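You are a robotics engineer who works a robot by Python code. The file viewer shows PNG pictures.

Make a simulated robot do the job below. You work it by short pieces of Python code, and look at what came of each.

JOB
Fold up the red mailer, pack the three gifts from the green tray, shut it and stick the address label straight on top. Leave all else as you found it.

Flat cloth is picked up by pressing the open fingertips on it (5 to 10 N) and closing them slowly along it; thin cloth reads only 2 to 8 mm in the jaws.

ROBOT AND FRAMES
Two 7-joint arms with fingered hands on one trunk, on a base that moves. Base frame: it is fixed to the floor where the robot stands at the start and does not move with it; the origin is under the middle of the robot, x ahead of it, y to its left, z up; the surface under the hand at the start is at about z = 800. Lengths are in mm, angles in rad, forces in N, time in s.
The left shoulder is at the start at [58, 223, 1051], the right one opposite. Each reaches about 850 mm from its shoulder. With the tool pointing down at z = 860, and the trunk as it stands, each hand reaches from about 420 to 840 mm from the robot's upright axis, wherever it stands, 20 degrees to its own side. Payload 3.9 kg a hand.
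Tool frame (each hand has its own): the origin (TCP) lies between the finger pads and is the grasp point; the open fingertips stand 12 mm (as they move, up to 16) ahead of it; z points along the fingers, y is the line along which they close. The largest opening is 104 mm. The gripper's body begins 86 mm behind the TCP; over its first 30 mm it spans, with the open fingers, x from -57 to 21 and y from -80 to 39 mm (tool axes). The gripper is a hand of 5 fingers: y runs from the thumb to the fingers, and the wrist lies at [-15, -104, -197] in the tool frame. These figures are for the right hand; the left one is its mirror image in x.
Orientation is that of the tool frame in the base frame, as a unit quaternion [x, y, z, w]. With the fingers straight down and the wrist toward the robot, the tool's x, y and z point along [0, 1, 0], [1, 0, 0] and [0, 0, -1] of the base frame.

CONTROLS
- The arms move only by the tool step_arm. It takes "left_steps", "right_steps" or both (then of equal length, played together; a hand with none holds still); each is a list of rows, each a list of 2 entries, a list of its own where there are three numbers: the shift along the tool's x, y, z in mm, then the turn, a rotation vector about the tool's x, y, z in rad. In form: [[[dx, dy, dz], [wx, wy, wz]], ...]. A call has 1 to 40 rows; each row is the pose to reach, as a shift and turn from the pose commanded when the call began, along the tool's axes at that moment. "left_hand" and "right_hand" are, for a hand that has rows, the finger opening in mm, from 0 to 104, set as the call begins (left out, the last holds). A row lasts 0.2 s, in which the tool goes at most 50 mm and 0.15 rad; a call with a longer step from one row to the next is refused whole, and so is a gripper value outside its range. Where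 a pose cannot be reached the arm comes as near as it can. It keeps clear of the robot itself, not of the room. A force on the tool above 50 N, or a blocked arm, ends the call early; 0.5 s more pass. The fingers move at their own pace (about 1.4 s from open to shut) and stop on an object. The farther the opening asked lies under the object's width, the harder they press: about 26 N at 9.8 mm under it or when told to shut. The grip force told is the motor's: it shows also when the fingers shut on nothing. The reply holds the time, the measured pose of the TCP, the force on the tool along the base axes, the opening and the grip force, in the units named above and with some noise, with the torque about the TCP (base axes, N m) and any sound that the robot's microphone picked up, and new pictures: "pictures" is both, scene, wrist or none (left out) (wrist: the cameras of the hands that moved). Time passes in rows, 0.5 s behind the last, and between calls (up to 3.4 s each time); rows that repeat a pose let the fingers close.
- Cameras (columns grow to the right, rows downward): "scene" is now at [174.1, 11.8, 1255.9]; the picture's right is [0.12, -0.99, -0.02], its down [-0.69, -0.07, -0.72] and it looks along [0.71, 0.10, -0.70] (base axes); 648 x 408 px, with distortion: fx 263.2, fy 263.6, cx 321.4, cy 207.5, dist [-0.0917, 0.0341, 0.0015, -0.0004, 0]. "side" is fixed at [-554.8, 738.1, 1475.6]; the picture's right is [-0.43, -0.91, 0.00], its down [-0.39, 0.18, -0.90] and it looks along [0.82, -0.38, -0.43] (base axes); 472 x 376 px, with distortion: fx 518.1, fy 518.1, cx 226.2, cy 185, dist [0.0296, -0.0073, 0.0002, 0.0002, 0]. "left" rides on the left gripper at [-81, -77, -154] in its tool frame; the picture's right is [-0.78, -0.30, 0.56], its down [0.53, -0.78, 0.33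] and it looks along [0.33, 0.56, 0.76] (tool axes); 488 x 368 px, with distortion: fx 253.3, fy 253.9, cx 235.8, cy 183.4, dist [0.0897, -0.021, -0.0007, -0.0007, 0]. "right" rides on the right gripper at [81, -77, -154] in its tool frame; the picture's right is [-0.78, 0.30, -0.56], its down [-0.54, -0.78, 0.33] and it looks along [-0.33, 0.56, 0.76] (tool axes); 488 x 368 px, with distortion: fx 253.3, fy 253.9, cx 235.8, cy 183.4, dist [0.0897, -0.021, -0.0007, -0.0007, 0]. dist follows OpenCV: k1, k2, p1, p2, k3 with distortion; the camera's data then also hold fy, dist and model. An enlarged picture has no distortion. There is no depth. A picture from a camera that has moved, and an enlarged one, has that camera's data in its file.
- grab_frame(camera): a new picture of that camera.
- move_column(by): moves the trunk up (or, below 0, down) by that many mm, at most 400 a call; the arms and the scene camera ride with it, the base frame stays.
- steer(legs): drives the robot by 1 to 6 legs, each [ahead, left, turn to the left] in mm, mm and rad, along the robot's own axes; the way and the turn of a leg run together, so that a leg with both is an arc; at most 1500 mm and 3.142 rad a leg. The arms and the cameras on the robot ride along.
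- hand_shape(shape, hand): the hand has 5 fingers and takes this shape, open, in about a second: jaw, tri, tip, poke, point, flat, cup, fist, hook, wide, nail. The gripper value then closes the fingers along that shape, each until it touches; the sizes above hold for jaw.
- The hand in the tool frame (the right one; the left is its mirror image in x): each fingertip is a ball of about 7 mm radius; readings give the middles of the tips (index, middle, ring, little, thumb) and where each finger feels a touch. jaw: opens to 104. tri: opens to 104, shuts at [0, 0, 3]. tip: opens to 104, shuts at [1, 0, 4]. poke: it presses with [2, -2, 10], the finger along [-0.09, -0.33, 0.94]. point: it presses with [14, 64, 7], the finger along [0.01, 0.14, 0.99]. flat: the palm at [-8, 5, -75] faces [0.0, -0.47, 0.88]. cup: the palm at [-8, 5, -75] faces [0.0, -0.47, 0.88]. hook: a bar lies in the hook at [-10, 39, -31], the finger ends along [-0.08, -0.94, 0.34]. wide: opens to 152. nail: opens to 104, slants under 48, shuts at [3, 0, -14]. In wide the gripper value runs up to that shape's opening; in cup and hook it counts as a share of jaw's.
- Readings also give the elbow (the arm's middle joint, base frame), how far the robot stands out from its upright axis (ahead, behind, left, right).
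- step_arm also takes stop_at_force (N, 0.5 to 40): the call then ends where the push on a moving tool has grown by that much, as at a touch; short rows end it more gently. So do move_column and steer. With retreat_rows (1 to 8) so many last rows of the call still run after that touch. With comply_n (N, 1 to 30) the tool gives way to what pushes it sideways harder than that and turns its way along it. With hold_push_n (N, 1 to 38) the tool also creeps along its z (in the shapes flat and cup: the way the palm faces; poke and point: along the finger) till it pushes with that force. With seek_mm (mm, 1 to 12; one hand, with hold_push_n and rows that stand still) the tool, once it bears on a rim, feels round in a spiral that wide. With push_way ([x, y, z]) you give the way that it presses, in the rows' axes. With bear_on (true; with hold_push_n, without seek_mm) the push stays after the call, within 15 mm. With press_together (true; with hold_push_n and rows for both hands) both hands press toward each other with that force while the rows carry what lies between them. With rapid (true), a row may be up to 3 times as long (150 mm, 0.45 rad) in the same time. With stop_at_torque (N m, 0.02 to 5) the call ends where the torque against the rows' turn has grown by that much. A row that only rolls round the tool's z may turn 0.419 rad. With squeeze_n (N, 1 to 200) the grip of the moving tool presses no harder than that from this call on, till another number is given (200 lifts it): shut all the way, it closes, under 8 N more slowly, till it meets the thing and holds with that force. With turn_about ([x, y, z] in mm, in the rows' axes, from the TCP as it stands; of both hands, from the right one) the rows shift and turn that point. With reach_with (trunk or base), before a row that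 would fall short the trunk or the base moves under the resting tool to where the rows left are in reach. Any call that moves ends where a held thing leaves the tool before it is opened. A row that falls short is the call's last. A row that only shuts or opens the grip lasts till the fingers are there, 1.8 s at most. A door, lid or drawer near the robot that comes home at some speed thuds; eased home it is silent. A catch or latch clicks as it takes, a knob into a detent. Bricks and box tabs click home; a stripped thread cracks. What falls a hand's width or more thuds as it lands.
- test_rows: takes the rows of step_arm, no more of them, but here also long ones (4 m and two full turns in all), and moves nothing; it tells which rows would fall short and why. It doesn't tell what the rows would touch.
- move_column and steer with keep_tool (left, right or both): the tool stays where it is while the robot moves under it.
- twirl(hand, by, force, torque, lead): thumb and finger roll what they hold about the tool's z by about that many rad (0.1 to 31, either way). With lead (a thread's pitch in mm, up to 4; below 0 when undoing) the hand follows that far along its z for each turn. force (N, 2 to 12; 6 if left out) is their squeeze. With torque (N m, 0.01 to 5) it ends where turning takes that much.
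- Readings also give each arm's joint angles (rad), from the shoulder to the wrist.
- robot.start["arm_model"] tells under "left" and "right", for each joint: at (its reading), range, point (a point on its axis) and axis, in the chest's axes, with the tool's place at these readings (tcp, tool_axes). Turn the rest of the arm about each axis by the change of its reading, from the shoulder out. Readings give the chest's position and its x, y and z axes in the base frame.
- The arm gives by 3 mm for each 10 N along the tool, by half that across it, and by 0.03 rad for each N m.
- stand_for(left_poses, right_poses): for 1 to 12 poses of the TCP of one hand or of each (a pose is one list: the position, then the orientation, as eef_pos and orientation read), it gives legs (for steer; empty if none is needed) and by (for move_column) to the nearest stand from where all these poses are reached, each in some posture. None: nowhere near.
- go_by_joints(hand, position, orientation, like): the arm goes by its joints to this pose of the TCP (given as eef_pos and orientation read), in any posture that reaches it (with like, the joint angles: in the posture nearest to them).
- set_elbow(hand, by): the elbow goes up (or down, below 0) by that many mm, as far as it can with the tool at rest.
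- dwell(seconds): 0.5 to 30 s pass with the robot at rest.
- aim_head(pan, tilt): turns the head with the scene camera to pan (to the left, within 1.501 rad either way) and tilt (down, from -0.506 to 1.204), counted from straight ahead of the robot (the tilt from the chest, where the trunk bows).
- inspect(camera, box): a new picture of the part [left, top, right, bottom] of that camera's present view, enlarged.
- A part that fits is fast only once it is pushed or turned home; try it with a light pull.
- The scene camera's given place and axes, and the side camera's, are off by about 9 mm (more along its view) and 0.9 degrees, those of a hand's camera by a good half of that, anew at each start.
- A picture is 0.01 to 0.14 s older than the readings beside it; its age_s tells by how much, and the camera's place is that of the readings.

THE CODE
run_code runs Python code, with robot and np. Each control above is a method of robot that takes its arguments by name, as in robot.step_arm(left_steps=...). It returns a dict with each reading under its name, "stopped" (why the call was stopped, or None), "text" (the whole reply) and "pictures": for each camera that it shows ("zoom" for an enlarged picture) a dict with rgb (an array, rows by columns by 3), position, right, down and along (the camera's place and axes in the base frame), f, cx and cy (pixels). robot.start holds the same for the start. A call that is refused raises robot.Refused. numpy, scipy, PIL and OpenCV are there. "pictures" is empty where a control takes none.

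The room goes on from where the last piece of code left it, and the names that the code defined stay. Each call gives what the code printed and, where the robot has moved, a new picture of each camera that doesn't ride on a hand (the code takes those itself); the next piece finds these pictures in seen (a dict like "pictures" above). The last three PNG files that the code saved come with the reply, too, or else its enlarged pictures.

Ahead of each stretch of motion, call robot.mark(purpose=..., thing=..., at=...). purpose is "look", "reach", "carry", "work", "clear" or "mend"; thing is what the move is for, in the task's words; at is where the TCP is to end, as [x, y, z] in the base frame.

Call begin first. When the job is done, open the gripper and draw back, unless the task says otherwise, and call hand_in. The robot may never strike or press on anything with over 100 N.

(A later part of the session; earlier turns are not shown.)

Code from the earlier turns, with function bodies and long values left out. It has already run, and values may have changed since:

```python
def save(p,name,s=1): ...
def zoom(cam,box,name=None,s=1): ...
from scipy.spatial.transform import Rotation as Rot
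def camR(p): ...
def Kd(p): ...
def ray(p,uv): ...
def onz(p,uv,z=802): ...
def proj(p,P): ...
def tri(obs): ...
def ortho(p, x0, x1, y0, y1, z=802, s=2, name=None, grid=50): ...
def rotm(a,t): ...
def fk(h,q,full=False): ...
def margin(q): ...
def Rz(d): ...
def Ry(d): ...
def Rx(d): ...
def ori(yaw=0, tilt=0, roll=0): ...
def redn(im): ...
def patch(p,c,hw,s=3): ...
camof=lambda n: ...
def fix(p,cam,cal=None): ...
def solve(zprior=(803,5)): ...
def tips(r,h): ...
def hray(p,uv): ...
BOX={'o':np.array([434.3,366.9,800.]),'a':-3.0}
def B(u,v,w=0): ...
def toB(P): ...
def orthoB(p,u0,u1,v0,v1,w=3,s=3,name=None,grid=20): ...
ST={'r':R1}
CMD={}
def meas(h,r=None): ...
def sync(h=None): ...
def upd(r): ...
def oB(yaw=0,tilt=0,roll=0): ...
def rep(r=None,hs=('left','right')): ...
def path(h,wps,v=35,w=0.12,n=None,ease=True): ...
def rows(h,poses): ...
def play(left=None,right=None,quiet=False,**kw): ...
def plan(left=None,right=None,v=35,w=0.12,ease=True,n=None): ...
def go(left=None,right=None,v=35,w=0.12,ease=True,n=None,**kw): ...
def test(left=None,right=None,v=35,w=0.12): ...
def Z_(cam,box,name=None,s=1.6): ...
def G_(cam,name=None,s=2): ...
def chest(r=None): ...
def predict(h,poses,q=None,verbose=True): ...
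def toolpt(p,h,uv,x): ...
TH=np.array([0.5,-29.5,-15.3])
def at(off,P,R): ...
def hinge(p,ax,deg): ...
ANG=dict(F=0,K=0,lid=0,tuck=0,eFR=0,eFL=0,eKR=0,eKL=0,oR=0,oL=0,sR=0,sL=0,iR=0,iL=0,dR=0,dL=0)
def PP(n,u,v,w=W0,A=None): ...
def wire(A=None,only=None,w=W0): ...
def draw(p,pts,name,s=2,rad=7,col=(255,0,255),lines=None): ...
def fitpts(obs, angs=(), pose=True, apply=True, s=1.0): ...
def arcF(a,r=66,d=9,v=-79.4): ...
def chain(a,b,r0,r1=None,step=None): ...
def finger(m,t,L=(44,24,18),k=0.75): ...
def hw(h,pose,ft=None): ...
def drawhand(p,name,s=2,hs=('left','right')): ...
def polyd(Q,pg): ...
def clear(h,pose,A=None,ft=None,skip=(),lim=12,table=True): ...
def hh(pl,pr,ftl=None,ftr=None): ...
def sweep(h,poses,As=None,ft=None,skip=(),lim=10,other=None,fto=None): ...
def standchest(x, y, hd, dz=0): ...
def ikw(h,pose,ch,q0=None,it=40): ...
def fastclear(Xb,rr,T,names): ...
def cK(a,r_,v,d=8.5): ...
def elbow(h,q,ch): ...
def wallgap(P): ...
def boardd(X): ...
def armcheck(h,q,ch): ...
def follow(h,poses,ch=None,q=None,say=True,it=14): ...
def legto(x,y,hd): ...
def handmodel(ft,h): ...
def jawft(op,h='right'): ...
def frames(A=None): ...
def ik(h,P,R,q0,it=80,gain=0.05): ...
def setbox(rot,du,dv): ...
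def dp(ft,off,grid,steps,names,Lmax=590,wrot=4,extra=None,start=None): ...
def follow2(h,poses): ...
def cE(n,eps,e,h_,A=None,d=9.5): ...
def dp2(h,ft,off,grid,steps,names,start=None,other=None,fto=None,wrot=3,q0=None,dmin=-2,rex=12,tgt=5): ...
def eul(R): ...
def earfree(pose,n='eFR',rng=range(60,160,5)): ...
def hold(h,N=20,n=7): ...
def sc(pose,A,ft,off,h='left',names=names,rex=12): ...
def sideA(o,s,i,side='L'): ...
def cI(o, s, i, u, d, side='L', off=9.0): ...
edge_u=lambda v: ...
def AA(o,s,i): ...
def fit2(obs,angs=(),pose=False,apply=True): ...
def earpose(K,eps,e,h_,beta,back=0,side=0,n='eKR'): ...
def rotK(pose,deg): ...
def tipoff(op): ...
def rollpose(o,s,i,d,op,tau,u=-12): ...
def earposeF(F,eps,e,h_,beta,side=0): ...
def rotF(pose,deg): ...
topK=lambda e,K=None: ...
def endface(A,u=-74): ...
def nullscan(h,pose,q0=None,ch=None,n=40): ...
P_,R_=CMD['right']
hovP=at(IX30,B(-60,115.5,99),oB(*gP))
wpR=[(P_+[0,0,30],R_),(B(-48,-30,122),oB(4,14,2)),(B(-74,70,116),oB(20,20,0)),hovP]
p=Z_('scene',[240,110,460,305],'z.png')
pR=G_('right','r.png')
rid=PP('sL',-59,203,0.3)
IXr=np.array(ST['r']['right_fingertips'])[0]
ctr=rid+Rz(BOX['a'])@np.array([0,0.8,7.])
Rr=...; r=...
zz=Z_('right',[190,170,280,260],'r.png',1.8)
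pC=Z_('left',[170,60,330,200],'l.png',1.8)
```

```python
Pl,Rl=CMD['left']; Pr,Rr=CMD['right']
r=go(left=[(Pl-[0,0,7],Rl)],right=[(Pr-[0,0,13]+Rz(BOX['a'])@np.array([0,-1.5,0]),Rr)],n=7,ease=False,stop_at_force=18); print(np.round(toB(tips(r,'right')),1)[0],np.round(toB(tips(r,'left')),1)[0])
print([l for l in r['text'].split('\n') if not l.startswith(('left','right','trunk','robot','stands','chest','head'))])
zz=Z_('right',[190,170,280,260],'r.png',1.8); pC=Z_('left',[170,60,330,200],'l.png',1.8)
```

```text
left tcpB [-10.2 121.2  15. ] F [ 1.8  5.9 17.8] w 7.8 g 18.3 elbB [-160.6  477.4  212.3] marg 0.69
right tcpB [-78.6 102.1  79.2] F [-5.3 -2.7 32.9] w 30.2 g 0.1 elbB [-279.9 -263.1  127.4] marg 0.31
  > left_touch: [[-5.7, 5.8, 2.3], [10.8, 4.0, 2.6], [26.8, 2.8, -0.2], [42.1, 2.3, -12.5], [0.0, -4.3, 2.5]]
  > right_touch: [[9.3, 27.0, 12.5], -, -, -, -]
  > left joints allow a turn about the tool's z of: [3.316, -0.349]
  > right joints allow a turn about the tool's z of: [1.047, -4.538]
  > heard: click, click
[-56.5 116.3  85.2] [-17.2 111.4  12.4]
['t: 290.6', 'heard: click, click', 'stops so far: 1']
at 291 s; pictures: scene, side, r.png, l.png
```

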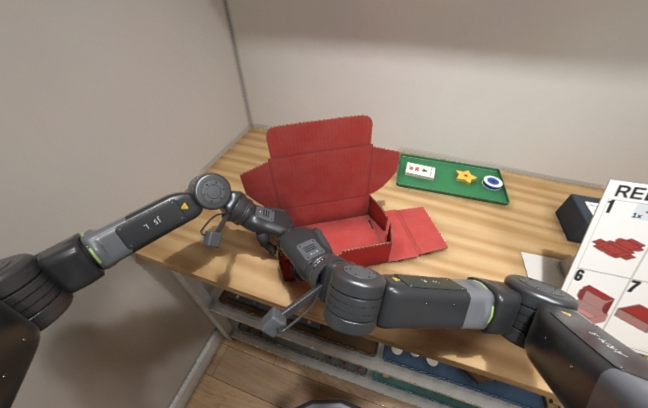

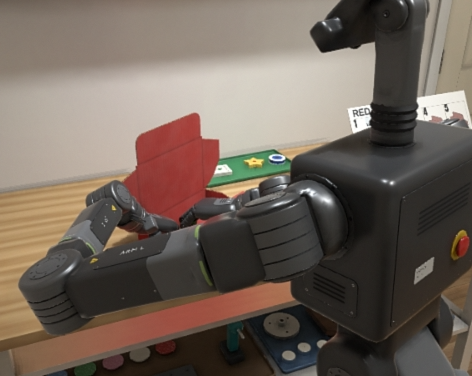

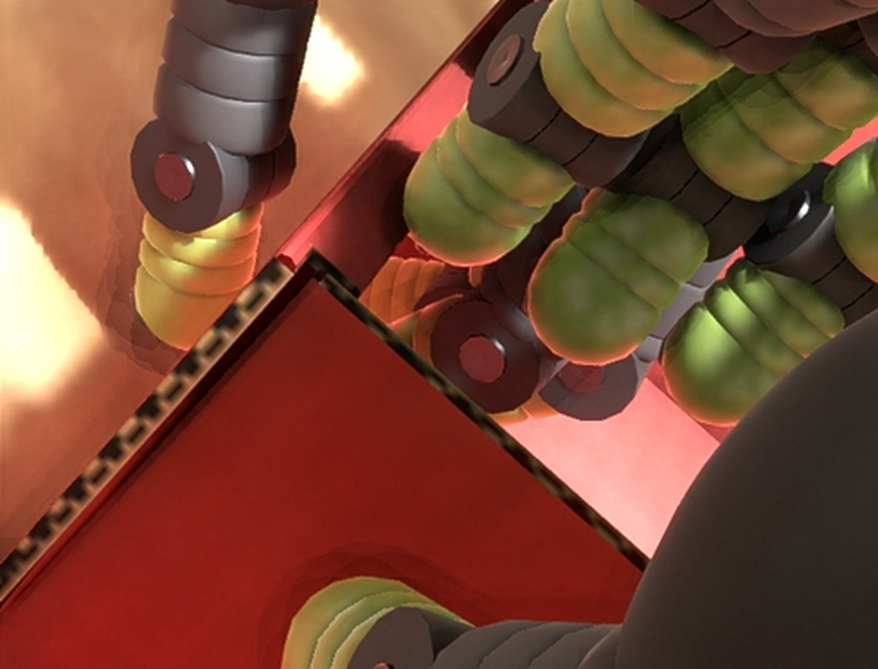

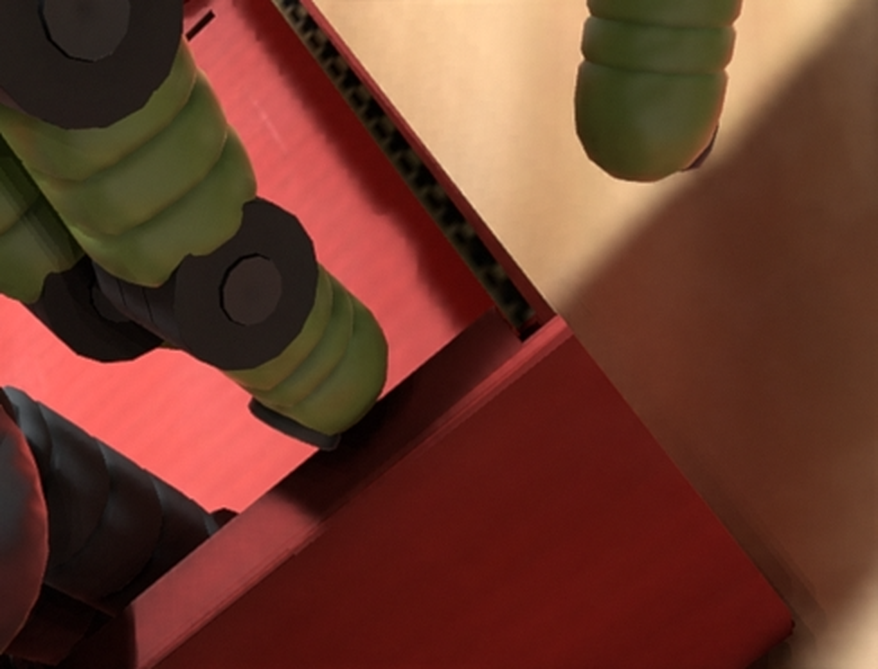

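```python
ANG.update(sideA(90,90,90)); ANG['F']=88; ANG['K']=87; ANG['eFL']=90; ANG['eKL']=90; ANG['eFR']=70; ANG['eKR']=70
O0=BOX['o'].copy(); A0=BOX['a']
def tipoffR(op): f=jawft(op,'right'); return (f[0]+f[1])/2*[0,1,1]
def rollposeR(o,s,i,d,op,tau,u=-12,yaw=90): return at(tipoffR(op),cI(o,s,i,u,d,'R',off=8.7),oB(yaw,tau,0))
def rightops(yaw=85):
    ps=[at(TH,B(-35,-300,14),oB(yaw,36,0)),at(TH,B(-35,-262,12),oB(yaw,36,0))]
    ps+=[at(TH,cI(o,s,i,-32,d,'R'),oB(yaw,t_,0)) for o,s,i,d,t_ in [(28,7,8,59,37),(48,8,9,57,34),(66,9,10,56,31),(86,10,12,55,31),(89,22,38,54,37),(90,45,43,55,26)]]
    ps+=[at(TH,B(-14,-238,122),oB(90,50,0))]+[rollposeR(*x) for x in [(51,23,22.5,56,68,50),(83,36,35,54,68,42),(89,48,47,53,68,28),(89,70,68,50,39,7),(90,90,90,52,9.5,4)]]
    return ps
def evalarm(h,ps,ch,q0=None):
    q=np.array(ST['r'][h+'_joint angles']) if q0 is None else q0; ms=[];gs=[]
    for x in ps:
        q,m=ikw(h,x,ch,q,60); ms.append(m); gs.append(armcheck(h,q,ch))
    return round(float(min(ms)),2),round(min(gs)),int(np.argmin(gs))
ch=chest()
for ox,oy,a in [(466,331,26),(450,380,26),(440,400,26),(430,420,26),(440,400,18),(430,430,18),(420,400,34),(430,380,34),(420,440,26)]:
    BOX['o']=np.array([ox,oy,800.]); BOX['a']=a
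    print((ox,oy,a),'right',evalarm('right',rightops(),ch),'left',evalarm('left',[(B(-10,119,19),oB(-90,4,0)),(B(-10,119,30),oB(-90,12,0)),(B(-5,100,14),oB(-90,0,0))],ch),'corner',B(-78,122,0)[:2].round())
BOX['o']=O0.copy(); BOX['a']=A0
```

```text
(466, 331, 26) right (0.25, -22, 0) left (0.48, 119, 1) corner [342. 406.]
(450, 380, 26) right (0.38, -4, 0) left (0.6, 105, 1) corner [326. 455.]
(440, 400, 26) right (0.38, 5, 0) left (0.64, 100, 1) corner [316. 475.]
(430, 420, 26) right (0.38, 15, 0) left (0.69, 95, 1) corner [306. 495.]
(440, 400, 18) right (0.38, -14, 0) left (0.85, 110, 1) corner [328. 492.]
(430, 430, 18) right (0.38, 3, 0) left (0.83, 104, 1) corner [318. 522.]
(420, 400, 34) right (0.24, 51, 0) left (0.38, 87, 1) corner [287. 458.]
(430, 380, 34) right (0.11, 47, 1) left (0.32, 91, 1) corner [297. 438.]
(420, 440, 26) right (0.38, 26, 0) left (0.75, 91, 1) corner [296. 515.]
at 291 s; pictures: none, as the robot has not moved
```

```python
def rightops(yaw=62):
    ps=[at(TH,B(-95,-285,14),oB(yaw-8,36,0)),at(TH,B(-45,-260,12),oB(yaw,36,0))]
    ps+=[at(TH,cI(o,s,i,-36,d,'R'),oB(yw,t_,0)) for o,s,i,d,t_,yw in [(28,7,8,59,37,yaw+6),(48,8,9,57,34,yaw+12),(66,9,10,56,31,80),(86,10,12,55,31,85),(89,22,38,54,37,88),(90,45,43,55,26,88)]]
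    ps+=[at(TH,B(-14,-230,125),oB(88,48,0))]+[rollposeR(*x) for x in [(51,23,22.5,56,68,48),(83,36,35,54,68,42),(89,48,47,53,68,28),(89,70,68,50,39,7),(90,90,90,52,9.5,4)]]
    return ps
def perpose(h,ps,ch,q0=None):
    q=np.array(ST['r'][h+'_joint angles']) if q0 is None else q0; o=[]
    for x in ps:
        q,m=ikw(h,x,ch,q,60); o.append('%.2f/%.0f'%(m,armcheck(h,q,ch)))
    return ' '.join(o)
for ox,oy,a in [(440,400,26),(430,420,26),(430,440,24),(430,460,22),(425,420,30)]:
    BOX['o']=np.array([ox,oy,800.]); BOX['a']=a
    print((ox,oy,a),perpose('right',rightops(),ch),'| left',evalarm('left',[(B(-10,119,19),oB(-90,4,0)),(B(-5,100,14),oB(-90,0,0))],ch),B(-78,122,0)[:2].round())
BOX['o']=O0.copy(); BOX['a']=A0
```

```text
(440, 400, 26) 0.57/-6 0.54/5 0.50/26 0.45/59 0.42/93 0.45/114 0.54/96 0.43/117 0.60/38 0.54/40 0.56/74 0.45/96 0.38/126 0.38/119 | left (0.64, 103, 0) [316. 475.]
(430, 420, 26) 0.61/9 0.56/17 0.51/38 0.45/73 0.43/106 0.45/117 0.55/98 0.43/124 0.60/49 0.60/48 0.57/78 0.45/100 0.38/133 0.38/127 | left (0.69, 97, 0) [306. 495.]
(430, 440, 24) 0.71/27 0.62/28 0.55/48 0.48/81 0.45/112 0.48/116 0.57/99 0.45/130 0.64/55 0.63/52 0.61/77 0.47/101 0.38/141 0.38/134 | left (0.81, 97, 0) [309. 520.]
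(430, 460, 22) 0.67/43 0.70/39 0.60/59 0.52/90 0.47/113 0.50/117 0.60/101 0.46/137 0.68/59 0.67/55 0.64/77 0.49/104 0.38/149 0.38/142 | left (0.85, 98, 0) [312. 544.]
(425, 420, 30) 0.46/5 0.44/22 0.41/43 0.38/76 0.38/110 0.41/122 0.49/106 0.39/133 0.54/64 0.46/68 0.51/87 0.40/110 0.38/138 0.38/132 | left (0.58, 92, 0) [296. 487.]
at 291 s; pictures: none, as the robot has not moved
```

```python
ps=G_('scene'); draw(ps,[],'a.png',2,lines=wire(ANG))
pr=G_('right'); draw(pr,[],'b.png',2,lines=wire(ANG))
pl=G_('left'); draw(pl,[],'c.png',2,lines=wire(ANG))
print(ANG,BOX); rep()
for h in('left','right'): print(h,toB(CMD[h][0]),eul(CMD[h][1]), toB(tips(ST['r'],h)))
print(ST['r']['text'])
```

```text
{'F': 88, 'K': 87, 'lid': 0, 'tuck': 0, 'eFR': 70, 'eFL': 90, 'eKR': 70, 'eKL': 90, 'oR': 0, 'oL': 90, 'sR': 0, 'sL': 90, 'iR': 0, 'iL': 90, 'dR': 0, 'dL': 0} {'o': array([466.4, 328.4, 800. ]), 'a': np.float64(26.19468494375565)}
left tcpB [-10.2 121.2  15. ] F [ 1.8  5.9 17.8] w 7.8 g 18.3 elbB [-160.6  477.4  212.3] marg 0.69
right tcpB [-78.6 102.1  79.2] F [-5.3 -2.7 32.9] w 30.2 g 0.1 elbB [-279.9 -263.1  127.4] marg 0.31
  > left_touch: [[-5.7, 5.8, 2.3], [10.8, 4.0, 2.6], [26.8, 2.8, -0.2], [42.1, 2.3, -12.5], [0.0, -4.3, 2.5]]
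  > right_touch: [[9.3, 27.0, 12.5], -, -, -, -]
  > left joints allow a turn about the tool's z of: [3.316, -0.349]
  > right joints allow a turn about the tool's z of: [1.047, -4.538]
  > heard: click, click
left [-13.1 121.6   2.2] [-96.   4.  -3.] [[-17.2 111.4  12.4]
 [ -0.7 111.1  12.7]
 [ 16.2 110.5  14.9]
 [ 31.3 111.7  25.8]
 [ -9.4 128.6  12. ]]
right [-76.   99.1  55.3] [19. 21.  1.] [[-56.5 116.3  85.2]
 [-53.5  98.8  84.9]
 [-48.9  84.3  88.3]
 [-46.8  67.8  99.7]
 [-98.3  95.7  66.4]]
t: 290.6
left_eef_pos: [403.8, 432.7, 815.0]
left_orientation: [0.983, 0.178, -0.012, 0.041]
left_force: [-1.0, 6.1, 17.8]
left_moment: [0.02, -0.03, -0.01]
left_gripper_width: 7.8
left_grip_force: 18.3
left_shape: jaw
left_fingertips: [[-5.9, 10.2, 3.6], [10.5, 8.9, 2.6], [27.3, 8.0, -0.3], [41.7, 6.2, -12.0], [0.1, -7.6, 2.4]]
left_touch: [[-5.7, 5.8, 2.3], [10.8, 4.0, 2.6], [26.8, 2.8, -0.2], [42.1, 2.3, -12.5], [0.0, -4.3, 2.5]]
left_joint angles: [1.161, 0.724, -1.253, 1.587, -1.389, 1.047, 2.313]
left_elbow: [111.6, 685.9, 1012.3]
right_eef_pos: [350.8, 385.3, 879.2]
right_orientation: [0.372, 0.904, 0.2, 0.066]
right_force: [-3.6, -4.8, 32.9]
right_moment: [0.91, -0.45, 0.05]
right_gripper_width: 30.2
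right_grip_force: 0.1
right_shape: wide
right_fingertips: [[6.2, 25.7, 5.2], [-11.3, 23.1, 3.8], [-26.4, 24.2, 0.1], [-42.3, 25.9, -12.2], [0.2, -24.1, 3.2]]
right_touch: [[9.3, 27.0, 12.5], -, -, -, -]
right_joint angles: [0.93, 0.374, -1.33, 2.208, 0.047, -1.365, 1.094]
right_elbow: [331.4, -31.2, 927.4]
left joints allow a turn about the tool's z of: [3.316, -0.349]
right joints allow a turn about the tool's z of: [1.047, -4.538]
trunk travel left (down, up): [-246.0, 145.0]
robot x, y, heading: [-18.3, 208.9, 0.283]
stands out: [535.0, 398.0, 502.0, 391.0]
chest position: [-29.8, 200.6, 1131.3]
chest axes: [[0.9571, 0.2805, -0.0731], [-0.2813, 0.9596, 0.0], [0.0701, 0.0206, 0.9973]]
head pan, tilt: [0.0, 0.719]
heard: click, click
stops so far: 1
at 291 s; pictures: a.png, b.png, c.png
```

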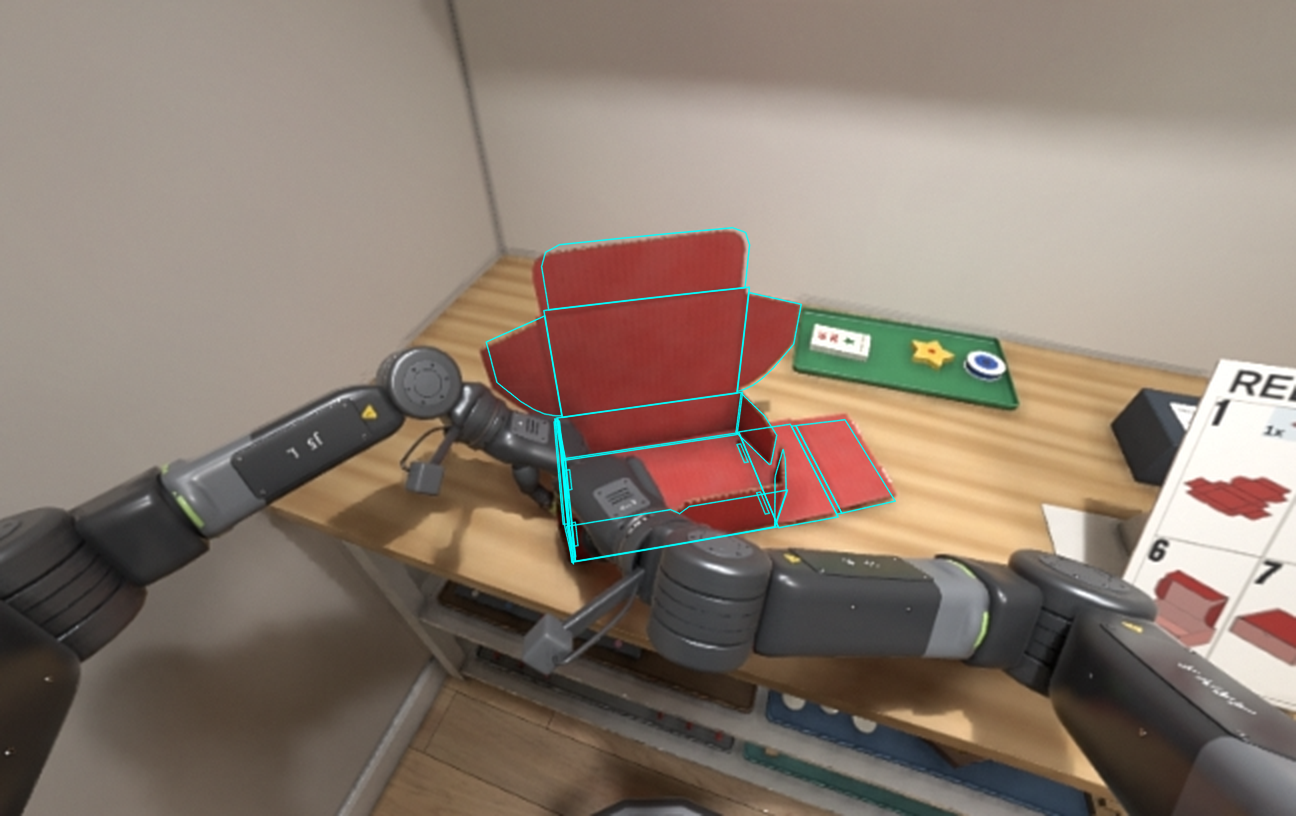

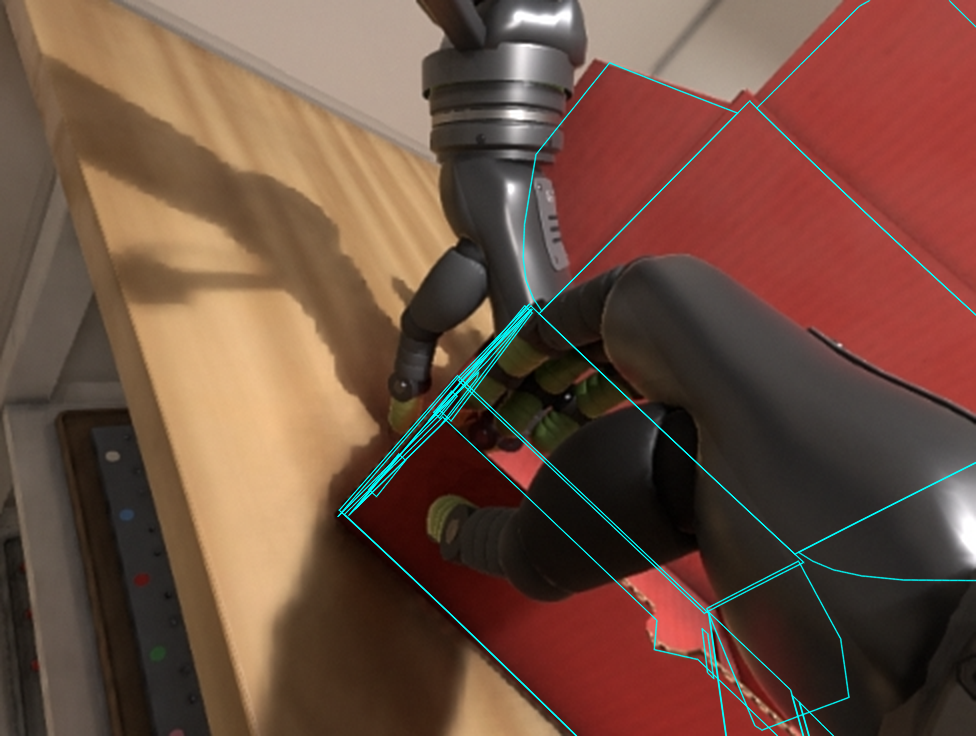

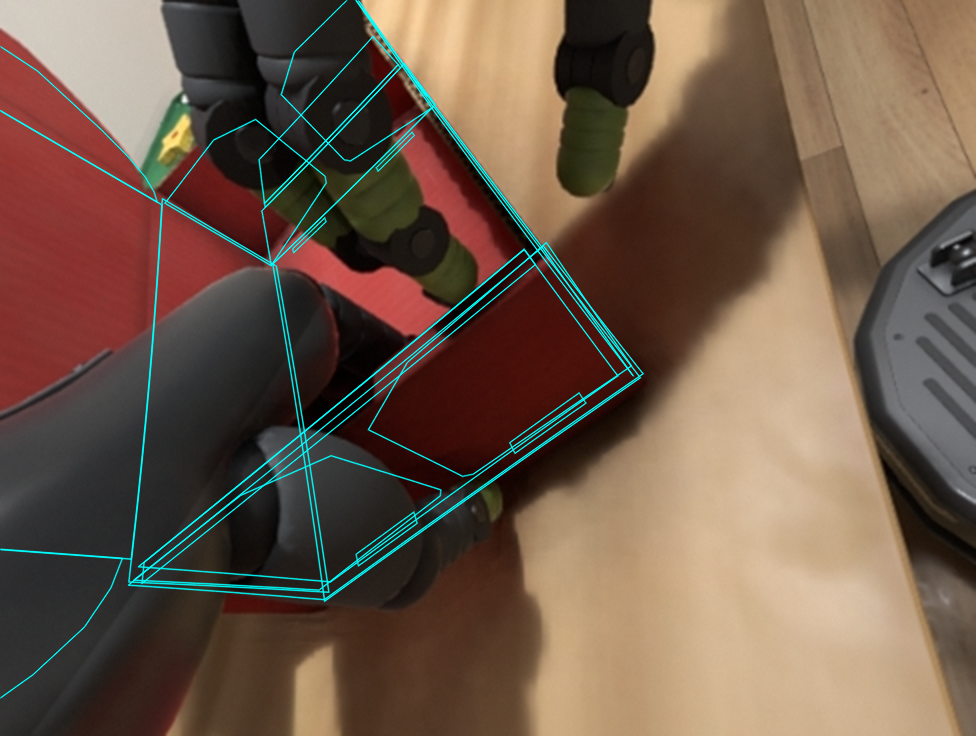

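```python
P0,R0=meas('left'); print(eul(R0))
def rotU(pose,deg,piv):   # rotate about box u axis through piv; deg>0 : top goes to +v
    Q=Rot.from_rotvec(-np.radians(deg)*(Rz(BOX['a'])@[1,0,0])).as_matrix(); return (piv+Q@(pose[0]-piv),Q@pose[1])
for d in(0,5,10,15,20):
    p=rotU((P0,R0),d,B(0,120,12.5)); print(d,eul(p[1]),{k:round(v,1) for k,v in clear('left',p,lim=8).items()})
old=dict(BOX)
PL=(toB(P0),Rz(-BOX['a'])@R0)
for o,a in [((430,455),23),((430,440),23),((435,430),20),((440,420),23),((430,455),28)]:
    BOX['o']=np.array([*o,800.]);BOX['a']=a
    p0=(B(*PL[0]),Rz(a)@PL[1])
    ps_=[p0]+[rotU(rotU(p0,min(d,14),B(0,120,12.5)),max(0,d-14),B(0,124,0)) for d in(8,14,20,26)]
    print(o,a); follow2('left',ps_); print('  right',evalarm('right',rightops(),chest()))
BOX.update(old)
```

```text
[-26.  -0.   0.]
0 [-26.  -0.   0.] {'idx/base': np.float64(6.6), 'ringT/base': np.float64(4.6), 'mid/base': np.float64(6.9), 'thT/base': np.float64(4.0), 'idxT/base': np.float64(2.1), 'midT/base': np.float64(2.4), 'lit/eKL': np.float64(-1.9), 'ring/eKL': np.float64(2.0), 'litT/eKL': np.float64(-2.2), 'ringT/eKL': np.float64(-1.0), 'mid/eKL': np.float64(3.0), 'midT/eKL': np.float64(0.8), 'idx/eFL': np.float64(0.9), 'mid/eFL': np.float64(2.1), 'th/eFL': np.float64(4.6), 'idxT/eFL': np.float64(-1.9), 'midT/eFL': np.float64(-0.2), 'thT/eFL': np.float64(1.6), 'lit/oL': np.float64(1.1), 'ring/oL': np.float64(5.0), 'idx/oL': np.float64(3.9), 'litT/oL': np.float64(0.8), 'ringT/oL': np.float64(2.0), 'mid/oL': np.float64(4.1), 'th/oL': np.float64(1.6), 'idxT/oL': np.float64(1.1), 'midT/oL': np.float64(1.4), 'thT/oL': np.float64(-1.4), 'idx/sL': np.float64(5.6), 'palm/sL': np.float64(5.2), 'lit/sL': np.float64(-1.0), 'lit/iL': np.float64(-5.4), 'ring/iL': np.float64(-1.5), 'idx/iL': np.float64(-2.6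), 'litT/iL': np.float64(-5.7), 'ringT/iL': np.float64(-4.5), 'mid/iL': np.float64(-2.4), 'thT/iL': np.float64(5.1), 'idxT/iL': np.float64(-5.4), 'midT/iL': np.float64(-5.1), 'palm/iL': np.float64(6.0), 'ringT/table': np.float64(7.6), 'thT/table': np.float64(4.2), 'idxT/table': np.float64(5.1), 'midT/table': np.float64(5.4)}
5 [-26.   2.  -4.] {'idx/base': np.float64(7.6), 'ringT/base': np.float64(5.4), 'mid/base': np.float64(7.9), 'thT/base': np.float64(3.4), 'idxT/base': np.float64(2.9), 'midT/base': np.float64(3.2), 'lit/eKL': np.float64(-4.3), 'ring/eKL': np.float64(1.3), 'litT/eKL': np.float64(-3.4), 'ringT/eKL': np.float64(-1.3), 'mid/eKL': np.float64(2.6), 'midT/eKL': np.float64(0.8), 'idx/eFL': np.float64(0.4), 'mid/eFL': np.float64(1.7), 'th/eFL': np.float64(4.9), 'idxT/eFL': np.float64(-1.9), 'midT/eFL': np.float64(-0.2), 'thT/eFL': np.float64(1.5), 'lit/oL': np.float64(-1.6), 'ring/oL': np.float64(4.3), 'idx/oL': np.float64(3.4), 'litT/oL': np.float64(-0.4), 'ringT/oL': np.float64(1.7), 'mid/oL': np.float64(3.6), 'th/oL': np.float64(1.9), 'idxT/oL': np.float64(1.1), 'midT/oL': np.float64(1.3), 'palm/oL': np.float64(6.6), 'thT/oL': np.float64(-1.5), 'lit/sL': np.float64(-6.6), 'ring/sL': np.float64(2.6), 'idx/sL': np.float64(-0.1), 'mid/sL': np.float64(2.8), 'palm/sL': np.float64(4.0), 'lit/iL': np.float64(-8.0), 'ring/iL': np.float64(-2.2), 'idx/iL': np.float64(-3.1), 'litT/iL': np.float64(-6.9), 'ringT/iL': np.float64(-4.8), 'mid/iL': np.float64(-2.9), 'thT/iL': np.float64(5.0), 'idxT/iL': np.float64(-5.4), 'midT/iL': np.float64(-5.2), 'palm/iL': np.float64(5.4), 'thT/table': np.float64(3.5), 'idxT/table': np.float64(5.9), 'midT/table': np.float64(6.2)}
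10 [-27.   4.  -9.] {'ringT/base': np.float64(6.2), 'thT/base': np.float64(2.8), 'idxT/base': np.float64(3.6), 'midT/base': np.float64(3.9), 'lit/eKL': np.float64(-9.1), 'ring/eKL': np.float64(0.6), 'litT/eKL': np.float64(-4.7), 'ringT/eKL': np.float64(-1.6), 'mid/eKL': np.float64(2.2), 'midT/eKL': np.float64(0.7), 'idx/eFL': np.float64(-0.1), 'mid/eFL': np.float64(1.2), 'th/eFL': np.float64(5.2), 'idxT/eFL': np.float64(-2.0), 'midT/eFL': np.float64(-0.3), 'thT/eFL': np.float64(1.3), 'lit/oL': np.float64(-7.1), 'ring/oL': np.float64(2.7), 'idx/oL': np.float64(-0.1), 'litT/oL': np.float64(-1.7), 'ringT/oL': np.float64(1.4), 'mid/oL': np.float64(2.7), 'th/oL': np.float64(2.2), 'idxT/oL': np.float64(1.0), 'midT/oL': np.float64(1.2), 'palm/oL': np.float64(5.8), 'thT/oL': np.float64(-1.7), 'lit/sL': np.float64(-9.2), 'ring/sL': np.float64(-2.1), 'idx/sL': np.float64(-4.9), 'mid/sL': np.float64(-2.4), 'palm/sL': np.float64(4.3), 'lit/iL': np.float64(-9.0), 'ring/iL': np.float64(-3.4), 'idx/iL': np.float64(-5.4), 'litT/iL': np.float64(-7.0), 'ringT/iL': np.float64(-5.1), 'mid/iL': np.float64(-3.5), 'thT/iL': np.float64(4.8), 'idxT/iL': np.float64(-5.5), 'midT/iL': np.float64(-5.3), 'palm/iL': np.float64(6.1), 'th/table': np.float64(7.0), 'idxT/table': np.float64(6.6), 'midT/table': np.float64(6.9), 'thT/table': np.float64(2.7)}
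15 [-27.   7. -13.] {'ringT/base': np.float64(6.9), 'thT/base': np.float64(2.2), 'idxT/base': np.float64(4.3), 'midT/base': np.float64(4.7), 'lit/eKL': np.float64(-8.8), 'ring/eKL': np.float64(-1.7), 'litT/eKL': np.float64(-6.0), 'ringT/eKL': np.float64(-2.0), 'mid/eKL': np.float64(1.7), 'midT/eKL': np.float64(0.7), 'idx/eFL': np.float64(-4.2), 'mid/eFL': np.float64(0.6), 'th/eFL': np.float64(5.4), 'idxT/eFL': np.float64(-2.2), 'midT/eFL': np.float64(-0.4), 'thT/eFL': np.float64(1.1), 'lit/oL': np.float64(-9.1), 'ring/oL': np.float64(-2.5), 'idx/oL': np.float64(-4.4), 'litT/oL': np.float64(-3.0), 'ringT/oL': np.float64(1.0), 'mid/oL': np.float64(-2.3), 'th/oL': np.float64(2.4), 'idxT/oL': np.float64(0.8), 'midT/oL': np.float64(1.0), 'palm/oL': np.float64(6.0), 'thT/oL': np.float64(-1.9), 'lit/sL': np.float64(-6.8), 'ring/sL': np.float64(-7.5), 'idx/sL': np.float64(-9.2), 'mid/sL': np.float64(-7.3), 'palm/sL': np.float64(5.0), 'lit/iL': np.float64(-7.4), 'ring/iL': np.float64(-8.6), 'idx/iL': np.float64(-9.2), 'litT/iL': np.float64(-7.0), 'ringT/iL': np.float64(-5.5), 'mid/iL': np.float64(-8.8), 'thT/iL': np.float64(4.6), 'idxT/iL': np.float64(-5.7), 'midT/iL': np.float64(-5.5), 'th/table': np.float64(5.8), 'idxT/table': np.float64(7.3), 'midT/table': np.float64(7.7), 'thT/table': np.float64(2.0)}
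20 [-28.   9. -18.] {'ringT/base': np.float64(7.7), 'th/base': np.float64(7.4), 'idxT/base': np.float64(5.1), 'midT/base': np.float64(5.4), 'thT/base': np.float64(1.5), 'lit/eKL': np.float64(-8.0), 'ring/eKL': np.float64(-4.8), 'litT/eKL': np.float64(-7.0), 'ringT/eKL': np.float64(-2.4), 'mid/eKL': np.float64(-0.0), 'midT/eKL': np.float64(0.5), 'idx/eFL': np.float64(-7.3), 'mid/eFL': np.float64(-1.3), 'th/eFL': np.float64(5.5), 'idxT/eFL': np.float64(-2.4), 'midT/eFL': np.float64(-0.6), 'thT/eFL': np.float64(0.9), 'lit/oL': np.float64(-8.6), 'ring/oL': np.float64(-7.8), 'idx/oL': np.float64(-9.2), 'litT/oL': np.float64(-4.3), 'ringT/oL': np.float64(0.6), 'mid/oL': np.float64(-7.9), 'th/oL': np.float64(2.5), 'idxT/oL': np.float64(0.6), 'midT/oL': np.float64(0.8), 'palm/oL': np.float64(8.0), 'thT/oL': np.float64(-2.1), 'lit/sL': np.float64(-1.2), 'ring/sL': np.float64(-9.2), 'idx/sL': np.float64(-9.2), 'mid/sL': np.float64(-9.2), 'palm/sL': np.float64(7.3), 'lit/iL': np.float64(-5.6), 'ring/iL': np.float64(-9.2), 'idx/iL': np.float64(-9.1), 'litT/iL': np.float64(-6.2), 'ringT/iL': np.float64(-5.9), 'mid/iL': np.float64(-9.2), 'thT/iL': np.float64(4.4), 'idxT/iL': np.float64(-5.9), 'midT/iL': np.float64(-5.7), 'th/table': np.float64(4.7), 'thT/table': np.float64(1.3)}
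(430, 455) 23
0.77/103 0.78/103 0.77/105 0.74/107 0.70/111 [-263.6  387.7  192.1]
  right (0.38, 46, 11)
(430, 440) 23
0.79/104 0.81/104 0.80/105 0.78/108 0.74/112 [-259.8  402.1  190.1]
  right (0.38, 46, 6)
(435, 430) 20
0.75/111 0.76/111 0.75/113 0.72/115 0.68/119 [-265.6  383.8  187. ]
  right (0.33, 45, 6)
(440, 420) 23
0.81/110 0.83/109 0.83/110 0.82/113 0.78/117 [-255.8  416.5  185. ]
  right (0.41, 49, 8)
(430, 455) 28
0.86/97 0.89/97 0.89/98 0.88/100 0.84/104 [-248.4  429.6  195.1]
  right (0.5, 51, 6)
at 291 s; pictures: none, as the robot has not moved
```

```python
old=dict(BOX)
for o,a in [((466,328),26),((455,360),26),((450,380),26),((445,400),26),((440,420),26),((445,400),22),((445,400),30)]:
    BOX['o']=np.array([*o,800.]);BOX['a']=a
    print(o,a,'right',evalarm('right',rightops(),chest()),B(-78,124)); follow2('right',rightops())
BOX.update(old)
```

```text
(466, 328) 26 right (0.43, -11, 8) [341.5 405.3 800. ]
0.60/4 0.77/6 0.72/25 0.55/58 0.54/88 0.57/108 0.62/101 0.60/98 0.41/-11 0.42/12 0.55/80 0.48/102 0.49/94 0.57/92 [-322.2 -395.8  290.4]
(455, 360) 26 right (0.47, 11, 8) [330.5 437.3 800. ]
0.54/35 0.72/27 0.67/45 0.61/73 0.59/94 0.58/104 0.61/87 0.61/72 0.49/11 0.51/36 0.53/96 0.47/98 0.50/80 0.58/79 [-304.1 -412.2  283.2]
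(450, 380) 26 right (0.48, 23, 8) [325.5 457.3 800. ]
0.51/52 0.69/38 0.65/54 0.60/80 0.58/96 0.58/91 0.62/74 0.62/61 0.58/23 0.62/48 0.52/95 0.48/85 0.52/69 0.59/69 [-296.7 -420.2  271.6]
(445, 400) 26 right (0.49, 33, 8) [320.5 477.3 800. ]
0.49/64 0.68/48 0.63/63 0.59/84 0.58/95 0.59/78 0.63/63 0.64/54 0.66/33 0.65/58 0.52/92 0.49/73 0.54/62 0.61/61 [-289.5 -427.   261.5]
(440, 420) 26 right (0.47, 43, 8) [315.5 497.3 800. ]
0.47/75 0.66/55 0.62/68 0.58/86 0.58/83 0.60/68 0.65/54 0.67/52 0.75/43 0.63/67 0.53/79 0.51/63 0.57/60 0.64/58 [-282.3 -432.7  253.1]
(445, 400) 22 right (0.4, 42, 8) [326.2 485.8 800. ]
0.40/83 0.58/61 0.53/75 0.50/93 0.50/91 0.52/72 0.58/58 0.60/49 0.79/42 0.54/73 0.45/85 0.44/66 0.51/54 0.57/54 [-264.7 -443.8  237.9]
(445, 400) 30 right (0.55, 28, 8) [315.5 468.4 800. ]
0.59/46 0.78/37 0.74/53 0.69/78 0.67/95 0.66/87 0.70/71 0.69/63 0.56/28 0.60/46 0.60/99 0.55/83 0.58/74 0.66/72 [-310.7 -405.2  290. ]
at 291 s; pictures: none, as the robot has not moved
```

```python
old=dict(BOX)
BOX['o']=np.array([442,412,800.]);BOX['a']=24.; NEW=dict(BOX)
pre=at(TH,B(-98,-288,14),oB(54,36,0))
BOX.update(old)
PR,RR=meas('right'); PLm,RLm=meas('left')
hover=(pre[0]+[-5,0,85],pre[1])
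wr=[(PR+[0,0,10],RR),(B(-90,92,122),oB(22,22,0)),(B(-120,-20,135),oB(38,30,0)),hover]
pl_=plan(right=wr,v=40,w=0.12)['right']; n=len(pl_); print(n)
sweep('right',pl_[4:],other=(PLm,RLm)); follow2('right',pl_)
ll=path('left',[(PLm+[0,0,-1.5],RLm)],n=4)+[(PLm+[0,0,-1.5],RLm)]*(n-4)
print(robot.test_rows(right_steps=rows('right',pl_),left_steps=rows('left',ll))['text'])
```

```text
22
right {} hands (20, 'palm', 'idxT', 0)
0.31/70 0.30/76 0.30/85 0.30/97 0.29/109 0.21/127 0.19/168 0.21/247 0.15/265 0.10/281 0.05/298 0.00/312 0.02/310 0.11/290 0.08/276 -1.00/265 -1.00/247 -1.00/230 0.00/214 0.07/192 0.16/158 0.27/121 [-458.8 -194.5   11.7]
right hand would fall short: row 16, 17, 18, 19, 20, 21, 22 (row 16: joint 4 at its end (1 is at the shoulder); short by 17.0 mm and 0.035 rad; another posture of the arm reaches the last pose; with reach_with the robot looks for a place from which the rows are in reach)
left fingertips at the last pose, as now bent (base frame): [[404.0, 421.0, 814.0], [419.0, 427.0, 814.0], [434.0, 434.0, 816.0], [448.0, 441.0, 828.0], [403.0, 440.0, 814.0]]
right fingertips at the last pose, as now bent (base frame): [[520.0, 127.0, 902.0], [521.0, 112.0, 894.0], [524.0, 97.0, 889.0], [527.0, 78.0, 892.0], [474.0, 119.0, 888.0]]
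at 291 s; pictures: scene, side
```

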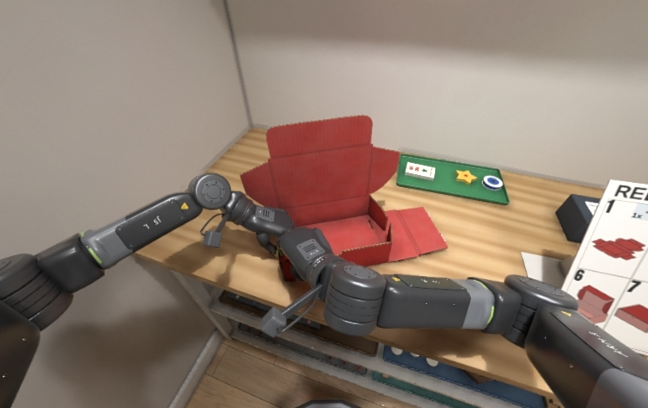

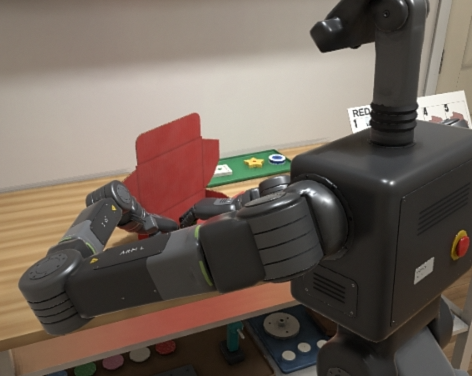

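```python
for wr in [[(PR+[0,0,10],RR),(B(-75,88,120),oB(30,20,0)),(B(-45,-20,130),oB(52,24,0)),(hover[0]+[15,10,10],hover[1])],
           [(PR+[0,0,10],RR),(B(-72,85,120),oB(34,20,0)),(B(-40,-20,128),oB(62,26,0)),(hover[0]+[5,10,10],oB(60,32,0))]]:
    pl_=plan(right=wr,v=40,w=0.12)['right']; n=len(pl_); print(n)
    sweep('right',pl_[4:],other=(PLm,RLm),lim=30); follow2('right',pl_)
    print(robot.test_rows(right_steps=rows('right',pl_))['text'])
```

```text
21
right {'thT/F': (17.6, 0), 'th/F': (23.3, 0), 'thT/eFL': (23.8, 0), 'thT/sL': (24.5, 0), 'thT/oL': (24.6, 0), 'thT/iL': (24.6, 0), 'idxT/sL': (26.0, 0), 'idxT/iL': (27.1, 0), 'thT/eFR': (27.1, 14), 'idxT/oL': (28.8, 0), 'th/eFL': (29.2, 0), 'th/oL': (29.8, 0), 'th/sL': (29.8, 0)} hands (16, 'palm', 'idxT', 0)
0.31/70 0.30/75 0.30/85 0.31/96 0.30/108 0.21/123 0.16/150 0.22/229 0.15/262 0.10/276 0.05/290 0.08/280 0.16/254 0.21/236 0.26/210 0.24/197 0.23/185 0.24/175 0.25/168 0.27/156 0.31/124 [-431.6 -184.8   14.6]
every row is in reach
right fingertips at the last pose, as now bent (base frame): [[535.0, 137.0, 912.0], [536.0, 122.0, 904.0], [539.0, 107.0, 899.0], [542.0, 88.0, 902.0], [489.0, 129.0, 898.0]]
22
right {'thT/F': (17.8, 0), 'th/F': (23.5, 0), 'thT/eFL': (24.4, 0), 'thT/sL': (24.9, 0), 'thT/iL': (25.0, 0), 'thT/oL': (25.2, 0), 'thT/eFR': (25.2, 15), 'idxT/sL': (26.5, 0), 'idxT/iL': (27.7, 0), 'idxT/oL': (29.3, 0), 'th/eFR': (29.7, 15), 'th/eFL': (29.8, 0)} hands (16, 'palm', 'idxT', 0)
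0.31/70 0.30/75 0.30/84 0.31/94 0.31/105 0.23/118 0.16/137 0.16/186 0.16/256 0.12/269 0.07/282 0.12/266 0.18/245 0.23/228 0.28/204 0.28/183 0.27/172 0.27/162 0.27/153 0.28/146 0.30/141 0.33/115 [-426.5 -208.2   21.4]
every row is in reach
right fingertips at the last pose, as now bent (base frame): [[524.0, 141.0, 911.0], [527.0, 126.0, 904.0], [532.0, 110.0, 900.0], [537.0, 92.0, 904.0], [479.0, 125.0, 898.0]]
at 291 s; pictures: scene, side
```

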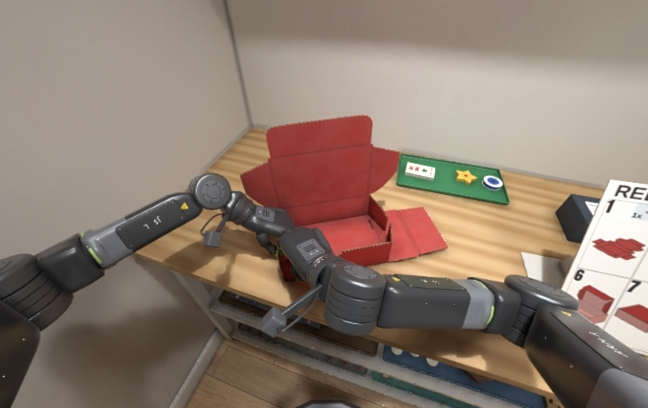

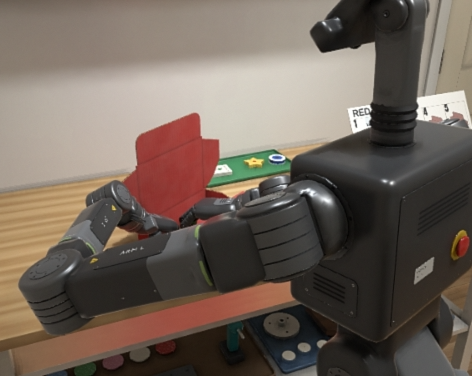

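```python
def armpts(h,q,ch):
    P,Rt,ax,pt=fk(h,q,True); W=pt@ch[1].T+ch[0]; e=W[3]; w=ch[1]@(P+Rt@np.array([-15 if h=='right' else 15,-104,-197]))+ch[0]
    return np.vstack([np.linspace(W[1],e,6)[1:-1],np.linspace(e,w,10)]),np.r_[[55]*4,72,60,[46]*7,52]
def tabled(X): 
    dx=np.maximum(283-0.052*(360-X[:,1])-X[:,0],0); dz=np.maximum(X[:,2]-800.3,0); return np.hypot(dx,dz)
def follow3(h,poses,ch=None,q=None,step=1):
    ch=ch or chest(); q=np.array(ST['r'][h+'_joint angles']) if q is None else q; o=[]
    for p in poses:
        q,m=ikw(h,p,ch,q,20); X,rr=armpts(h,q,ch); o.append('%.2f/%.0f/%.0f'%(m,armcheck(h,q,ch),(tabled(X)-rr).min()))
    print(h,' '.join(o[::step]),'elbow',elbow(h,q,ch)); return q
q=follow3('right',pl_)
ll=path('left',[(PLm+[0,0,-1.5],RLm)],n=4)+[(PLm+[0,0,-1.5],RLm)]*(len(pl_)-4)
X,rr=armpts('right',q,chest())
if (tabled(X)-rr).min()>25:
    robot.mark(purpose='reach',thing='right side panel of the red mailer',at=pl_[-1][0].tolist())
    r=play(left=ll,right=pl_)
    r=upd(robot.hand_shape(shape='nail',hand='right')); rep()
    ps=G_('scene'); draw(ps,[],'a.png',2,lines=wire(ANG))
    pr=G_('right'); draw(pr,[],'b.png',2)
    pl=G_('left'); draw(pl,[],'c.png',2)
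```

```text
right 0.31/70/60 0.30/75/58 0.30/84/54 0.31/94/50 0.31/105/46 0.23/118/39 0.16/137/21 0.16/186/-5 0.16/256/46 0.12/269/53 0.07/282/58 0.12/266/48 0.18/245/38 0.23/228/31 0.28/204/18 0.28/183/9 0.27/172/6 0.27/162/6 0.27/153/7 0.28/146/9 0.30/141/13 0.33/115/17 elbow [175.6 -46.7 821.4]
at 291 s; pictures: none, as the robot has not moved
```

```python
print([ (j['range']) for j in robot.start['arm_model']['right']['joints']] if 'joints' in robot.start['arm_model']['right'] else robot.start['arm_model']['right'])
q=np.array(ST['r']['right_joint angles']);ch=chest()
for p in pl_:
    q,m=ikw('right',p,ch,q,20); print(q.round(2),elbow('right',q,ch).round())
```

```text
{'at': [1.77273, 0.69324, -0.9355, 2.25113, 1.32156, -2.01149, 1.35333], 'range': [[-1.15192, 2.96706], [-0.40143, 2.56563], [-2.56563, 2.56563], [0.03491, 2.51327], [-2.86234, 2.86234], [-2.00713, 2.00713], [-3.00197, 3.00197]], 'point': [[38.0, -153.7, 0.4], [38.0, -223.2, 0.3], [112.0, -286.0, 15.6], [292.5, -420.2, 65.0], [292.0, -336.9, 118.1], [255.9, -155.3, 207.6], [295.9, -155.3, 169.8]], 'axis': [[0.0, -1.0, -0.0002], [0.2023, 0.0002, -0.9793], [0.7533, -0.639, 0.1555], [-0.5342, -0.4566, 0.7115], [-0.1756, 0.8832, 0.4349], [0.6696, -0.2167, 0.7104], [0.7276, -0.0005, -0.6859]], 'slides': [False, False, False, False, False, False, False], 'tcp': [392.1, -140.3, 30.7], 'tool_axes': [[0.001, 1.0, 0.0004], [0.9857, -0.0011, 0.1683], [0.1683, 0.0002, -0.9857]]}
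[ 0.9  0.4 -1.3  2.2  0.1 -1.4  1.1] [331. -28. 933.]
[ 0.9  0.3 -1.3  2.2  0.1 -1.4  1.1] [330. -21. 930.]
[ 0.9  0.3 -1.3  2.2  0.  -1.5  1.2] [327.  -9. 926.]
[ 0.9  0.3 -1.3  2.2  0.  -1.6  1.2] [324.   4. 922.]
[ 0.9  0.2 -1.3  2.2 -0.  -1.7  1.2] [321.  16. 919.]
[ 0.9  0.2 -1.2  2.2 -0.1 -1.8  1.3] [313.  30. 912.]
[ 0.8  0.1 -1.2  2.2 -0.1 -1.9  1.2] [292.  48. 893.]
[ 0.6 -0.1 -1.   2.1 -0.4 -1.9  1. ] [227.  81. 853.]
[ 0.4 -0.2 -0.9  2.1 -0.6 -1.8  0.9] [158. 119. 837.]
[ 0.4 -0.3 -0.9  2.1 -0.7 -1.8  0.9] [154. 132. 842.]
[ 0.4 -0.3 -0.8  2.  -0.7 -1.9  1. ] [150. 145. 848.]
[ 0.4 -0.3 -0.8  2.1 -0.6 -1.9  0.9] [159. 132. 843.]
[ 0.4 -0.2 -0.7  2.2 -0.5 -1.8  0.8] [167. 113. 837.]
[ 0.4 -0.2 -0.6  2.2 -0.3 -1.7  0.7] [172.  95. 833.]
[ 0.4 -0.1 -0.4  2.2 -0.1 -1.7  0.6] [184.  73. 831.]
[ 0.4 -0.  -0.3  2.2  0.1 -1.6  0.5] [192.  53. 829.]
[ 0.4  0.  -0.2  2.2  0.2 -1.6  0.5] [193.  38. 827.]
[ 0.4  0.  -0.1  2.2  0.3 -1.6  0.5] [191.  21. 825.]
[ 0.4  0.1 -0.1  2.2  0.3 -1.6  0.4] [189.   4. 823.]
[ 0.3  0.1  0.   2.2  0.4 -1.5  0.4] [185. -13. 822.]
[ 0.3  0.2  0.1  2.2  0.5 -1.5  0.3] [181. -30. 821.]
[ 0.3  0.2  0.2  2.2  0.6 -1.5  0.3] [176. -47. 821.]
at 291 s; pictures: none, as the robot has not moved
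```

```python
best=[]
import itertools
for t1,y1,t2,y2,u2,hz in itertools.product((26,32),(28,38),(38,46),(58,72),(-50,-20),(55,)):
    hov=(pre[0]+[0,5,hz],oB(56,36,0))
    wr=[(PR+[0,0,8],RR),(B(-74,90,108),oB(y1,t1,0)),(B(u2,-40,116),oB(y2,t2,0)),(B(-45,-175,108),oB((y2+56)/2,38,0)),hov]
    pp=plan(right=wr,v=40,w=0.12)['right']
    q=np.array(ST['r']['right_joint angles']); mm=9;tt=999;bb=999
    for p in pp:
        q,m=ikw('right',p,ch,q,12); X,rr=armpts('right',q,ch); mm=min(mm,m);tt=min(tt,(tabled(X)-rr).min());bb=min(bb,armcheck('right',q,ch))
    best.append((round(mm,2),round(tt),round(bb),len(pp),(t1,y1,t2,y2,u2),wr))
best.sort(key=lambda x:-x[0])
for b in best[:10]: print(b[:5])
wr=best[0][5]; pl_=plan(right=wr,v=40,w=0.12)['right']; sweep('right',pl_[4:],other=(PLm,RLm),lim=25); follow3('right',pl_)
```

```text
(np.float64(0.21), -15, 70, 21, (32, 38, 38, 58, -20))
(np.float64(0.21), -14, 69, 22, (32, 38, 38, 72, -50))
(np.float64(0.21), -17, 68, 22, (32, 38, 38, 72, -20))
(np.float64(0.21), -10, 70, 21, (32, 38, 46, 58, -20))
(np.float64(0.21), -8, 70, 23, (32, 38, 46, 72, -50))
(np.float64(0.21), -13, 70, 23, (32, 38, 46, 72, -20))
(np.float64(0.2), -12, 69, 20, (32, 38, 38, 58, -50))
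(np.float64(0.19), -9, 70, 21, (32, 38, 46, 58, -50))
(np.float64(0.17), -9, 70, 23, (32, 28, 38, 58, -50))
(np.float64(0.17), -8, 70, 23, (32, 28, 38, 58, -20))
right {'thT/F': (13.2, 0), 'th/F': (18.6, 0), 'thT/eFL': (19.7, 0), 'thT/sL': (20.2, 4), 'thT/oL': (20.4, 3), 'thT/iL': (20.7, 4), 'ringT/F': (20.8, 5), 'idxT/sL': (21.0, 0), 'litT/F': (21.9, 5), 'idxT/iL': (22.1, 0), 'idxT/oL': (24.0, 0), 'thT/eFR': (24.1, 12)} hands (15, 'palm', 'idxT', 0)
right 0.31/70/60 0.30/73/55 0.30/78/49 0.30/85/42 0.30/92/35 0.31/100/29 0.29/109/21 0.25/125/1 0.25/160/-11 0.28/210/23 0.30/218/32 0.30/185/16 0.28/144/-3 0.30/109/-12 0.31/94/-11 0.31/91/-5 0.31/97/5 0.32/107/16 0.32/110/27 0.33/106/37 0.36/97/50 elbow [ 155.9 -188.5  872.4]
at 291 s; pictures: none, as the robot has not moved
```

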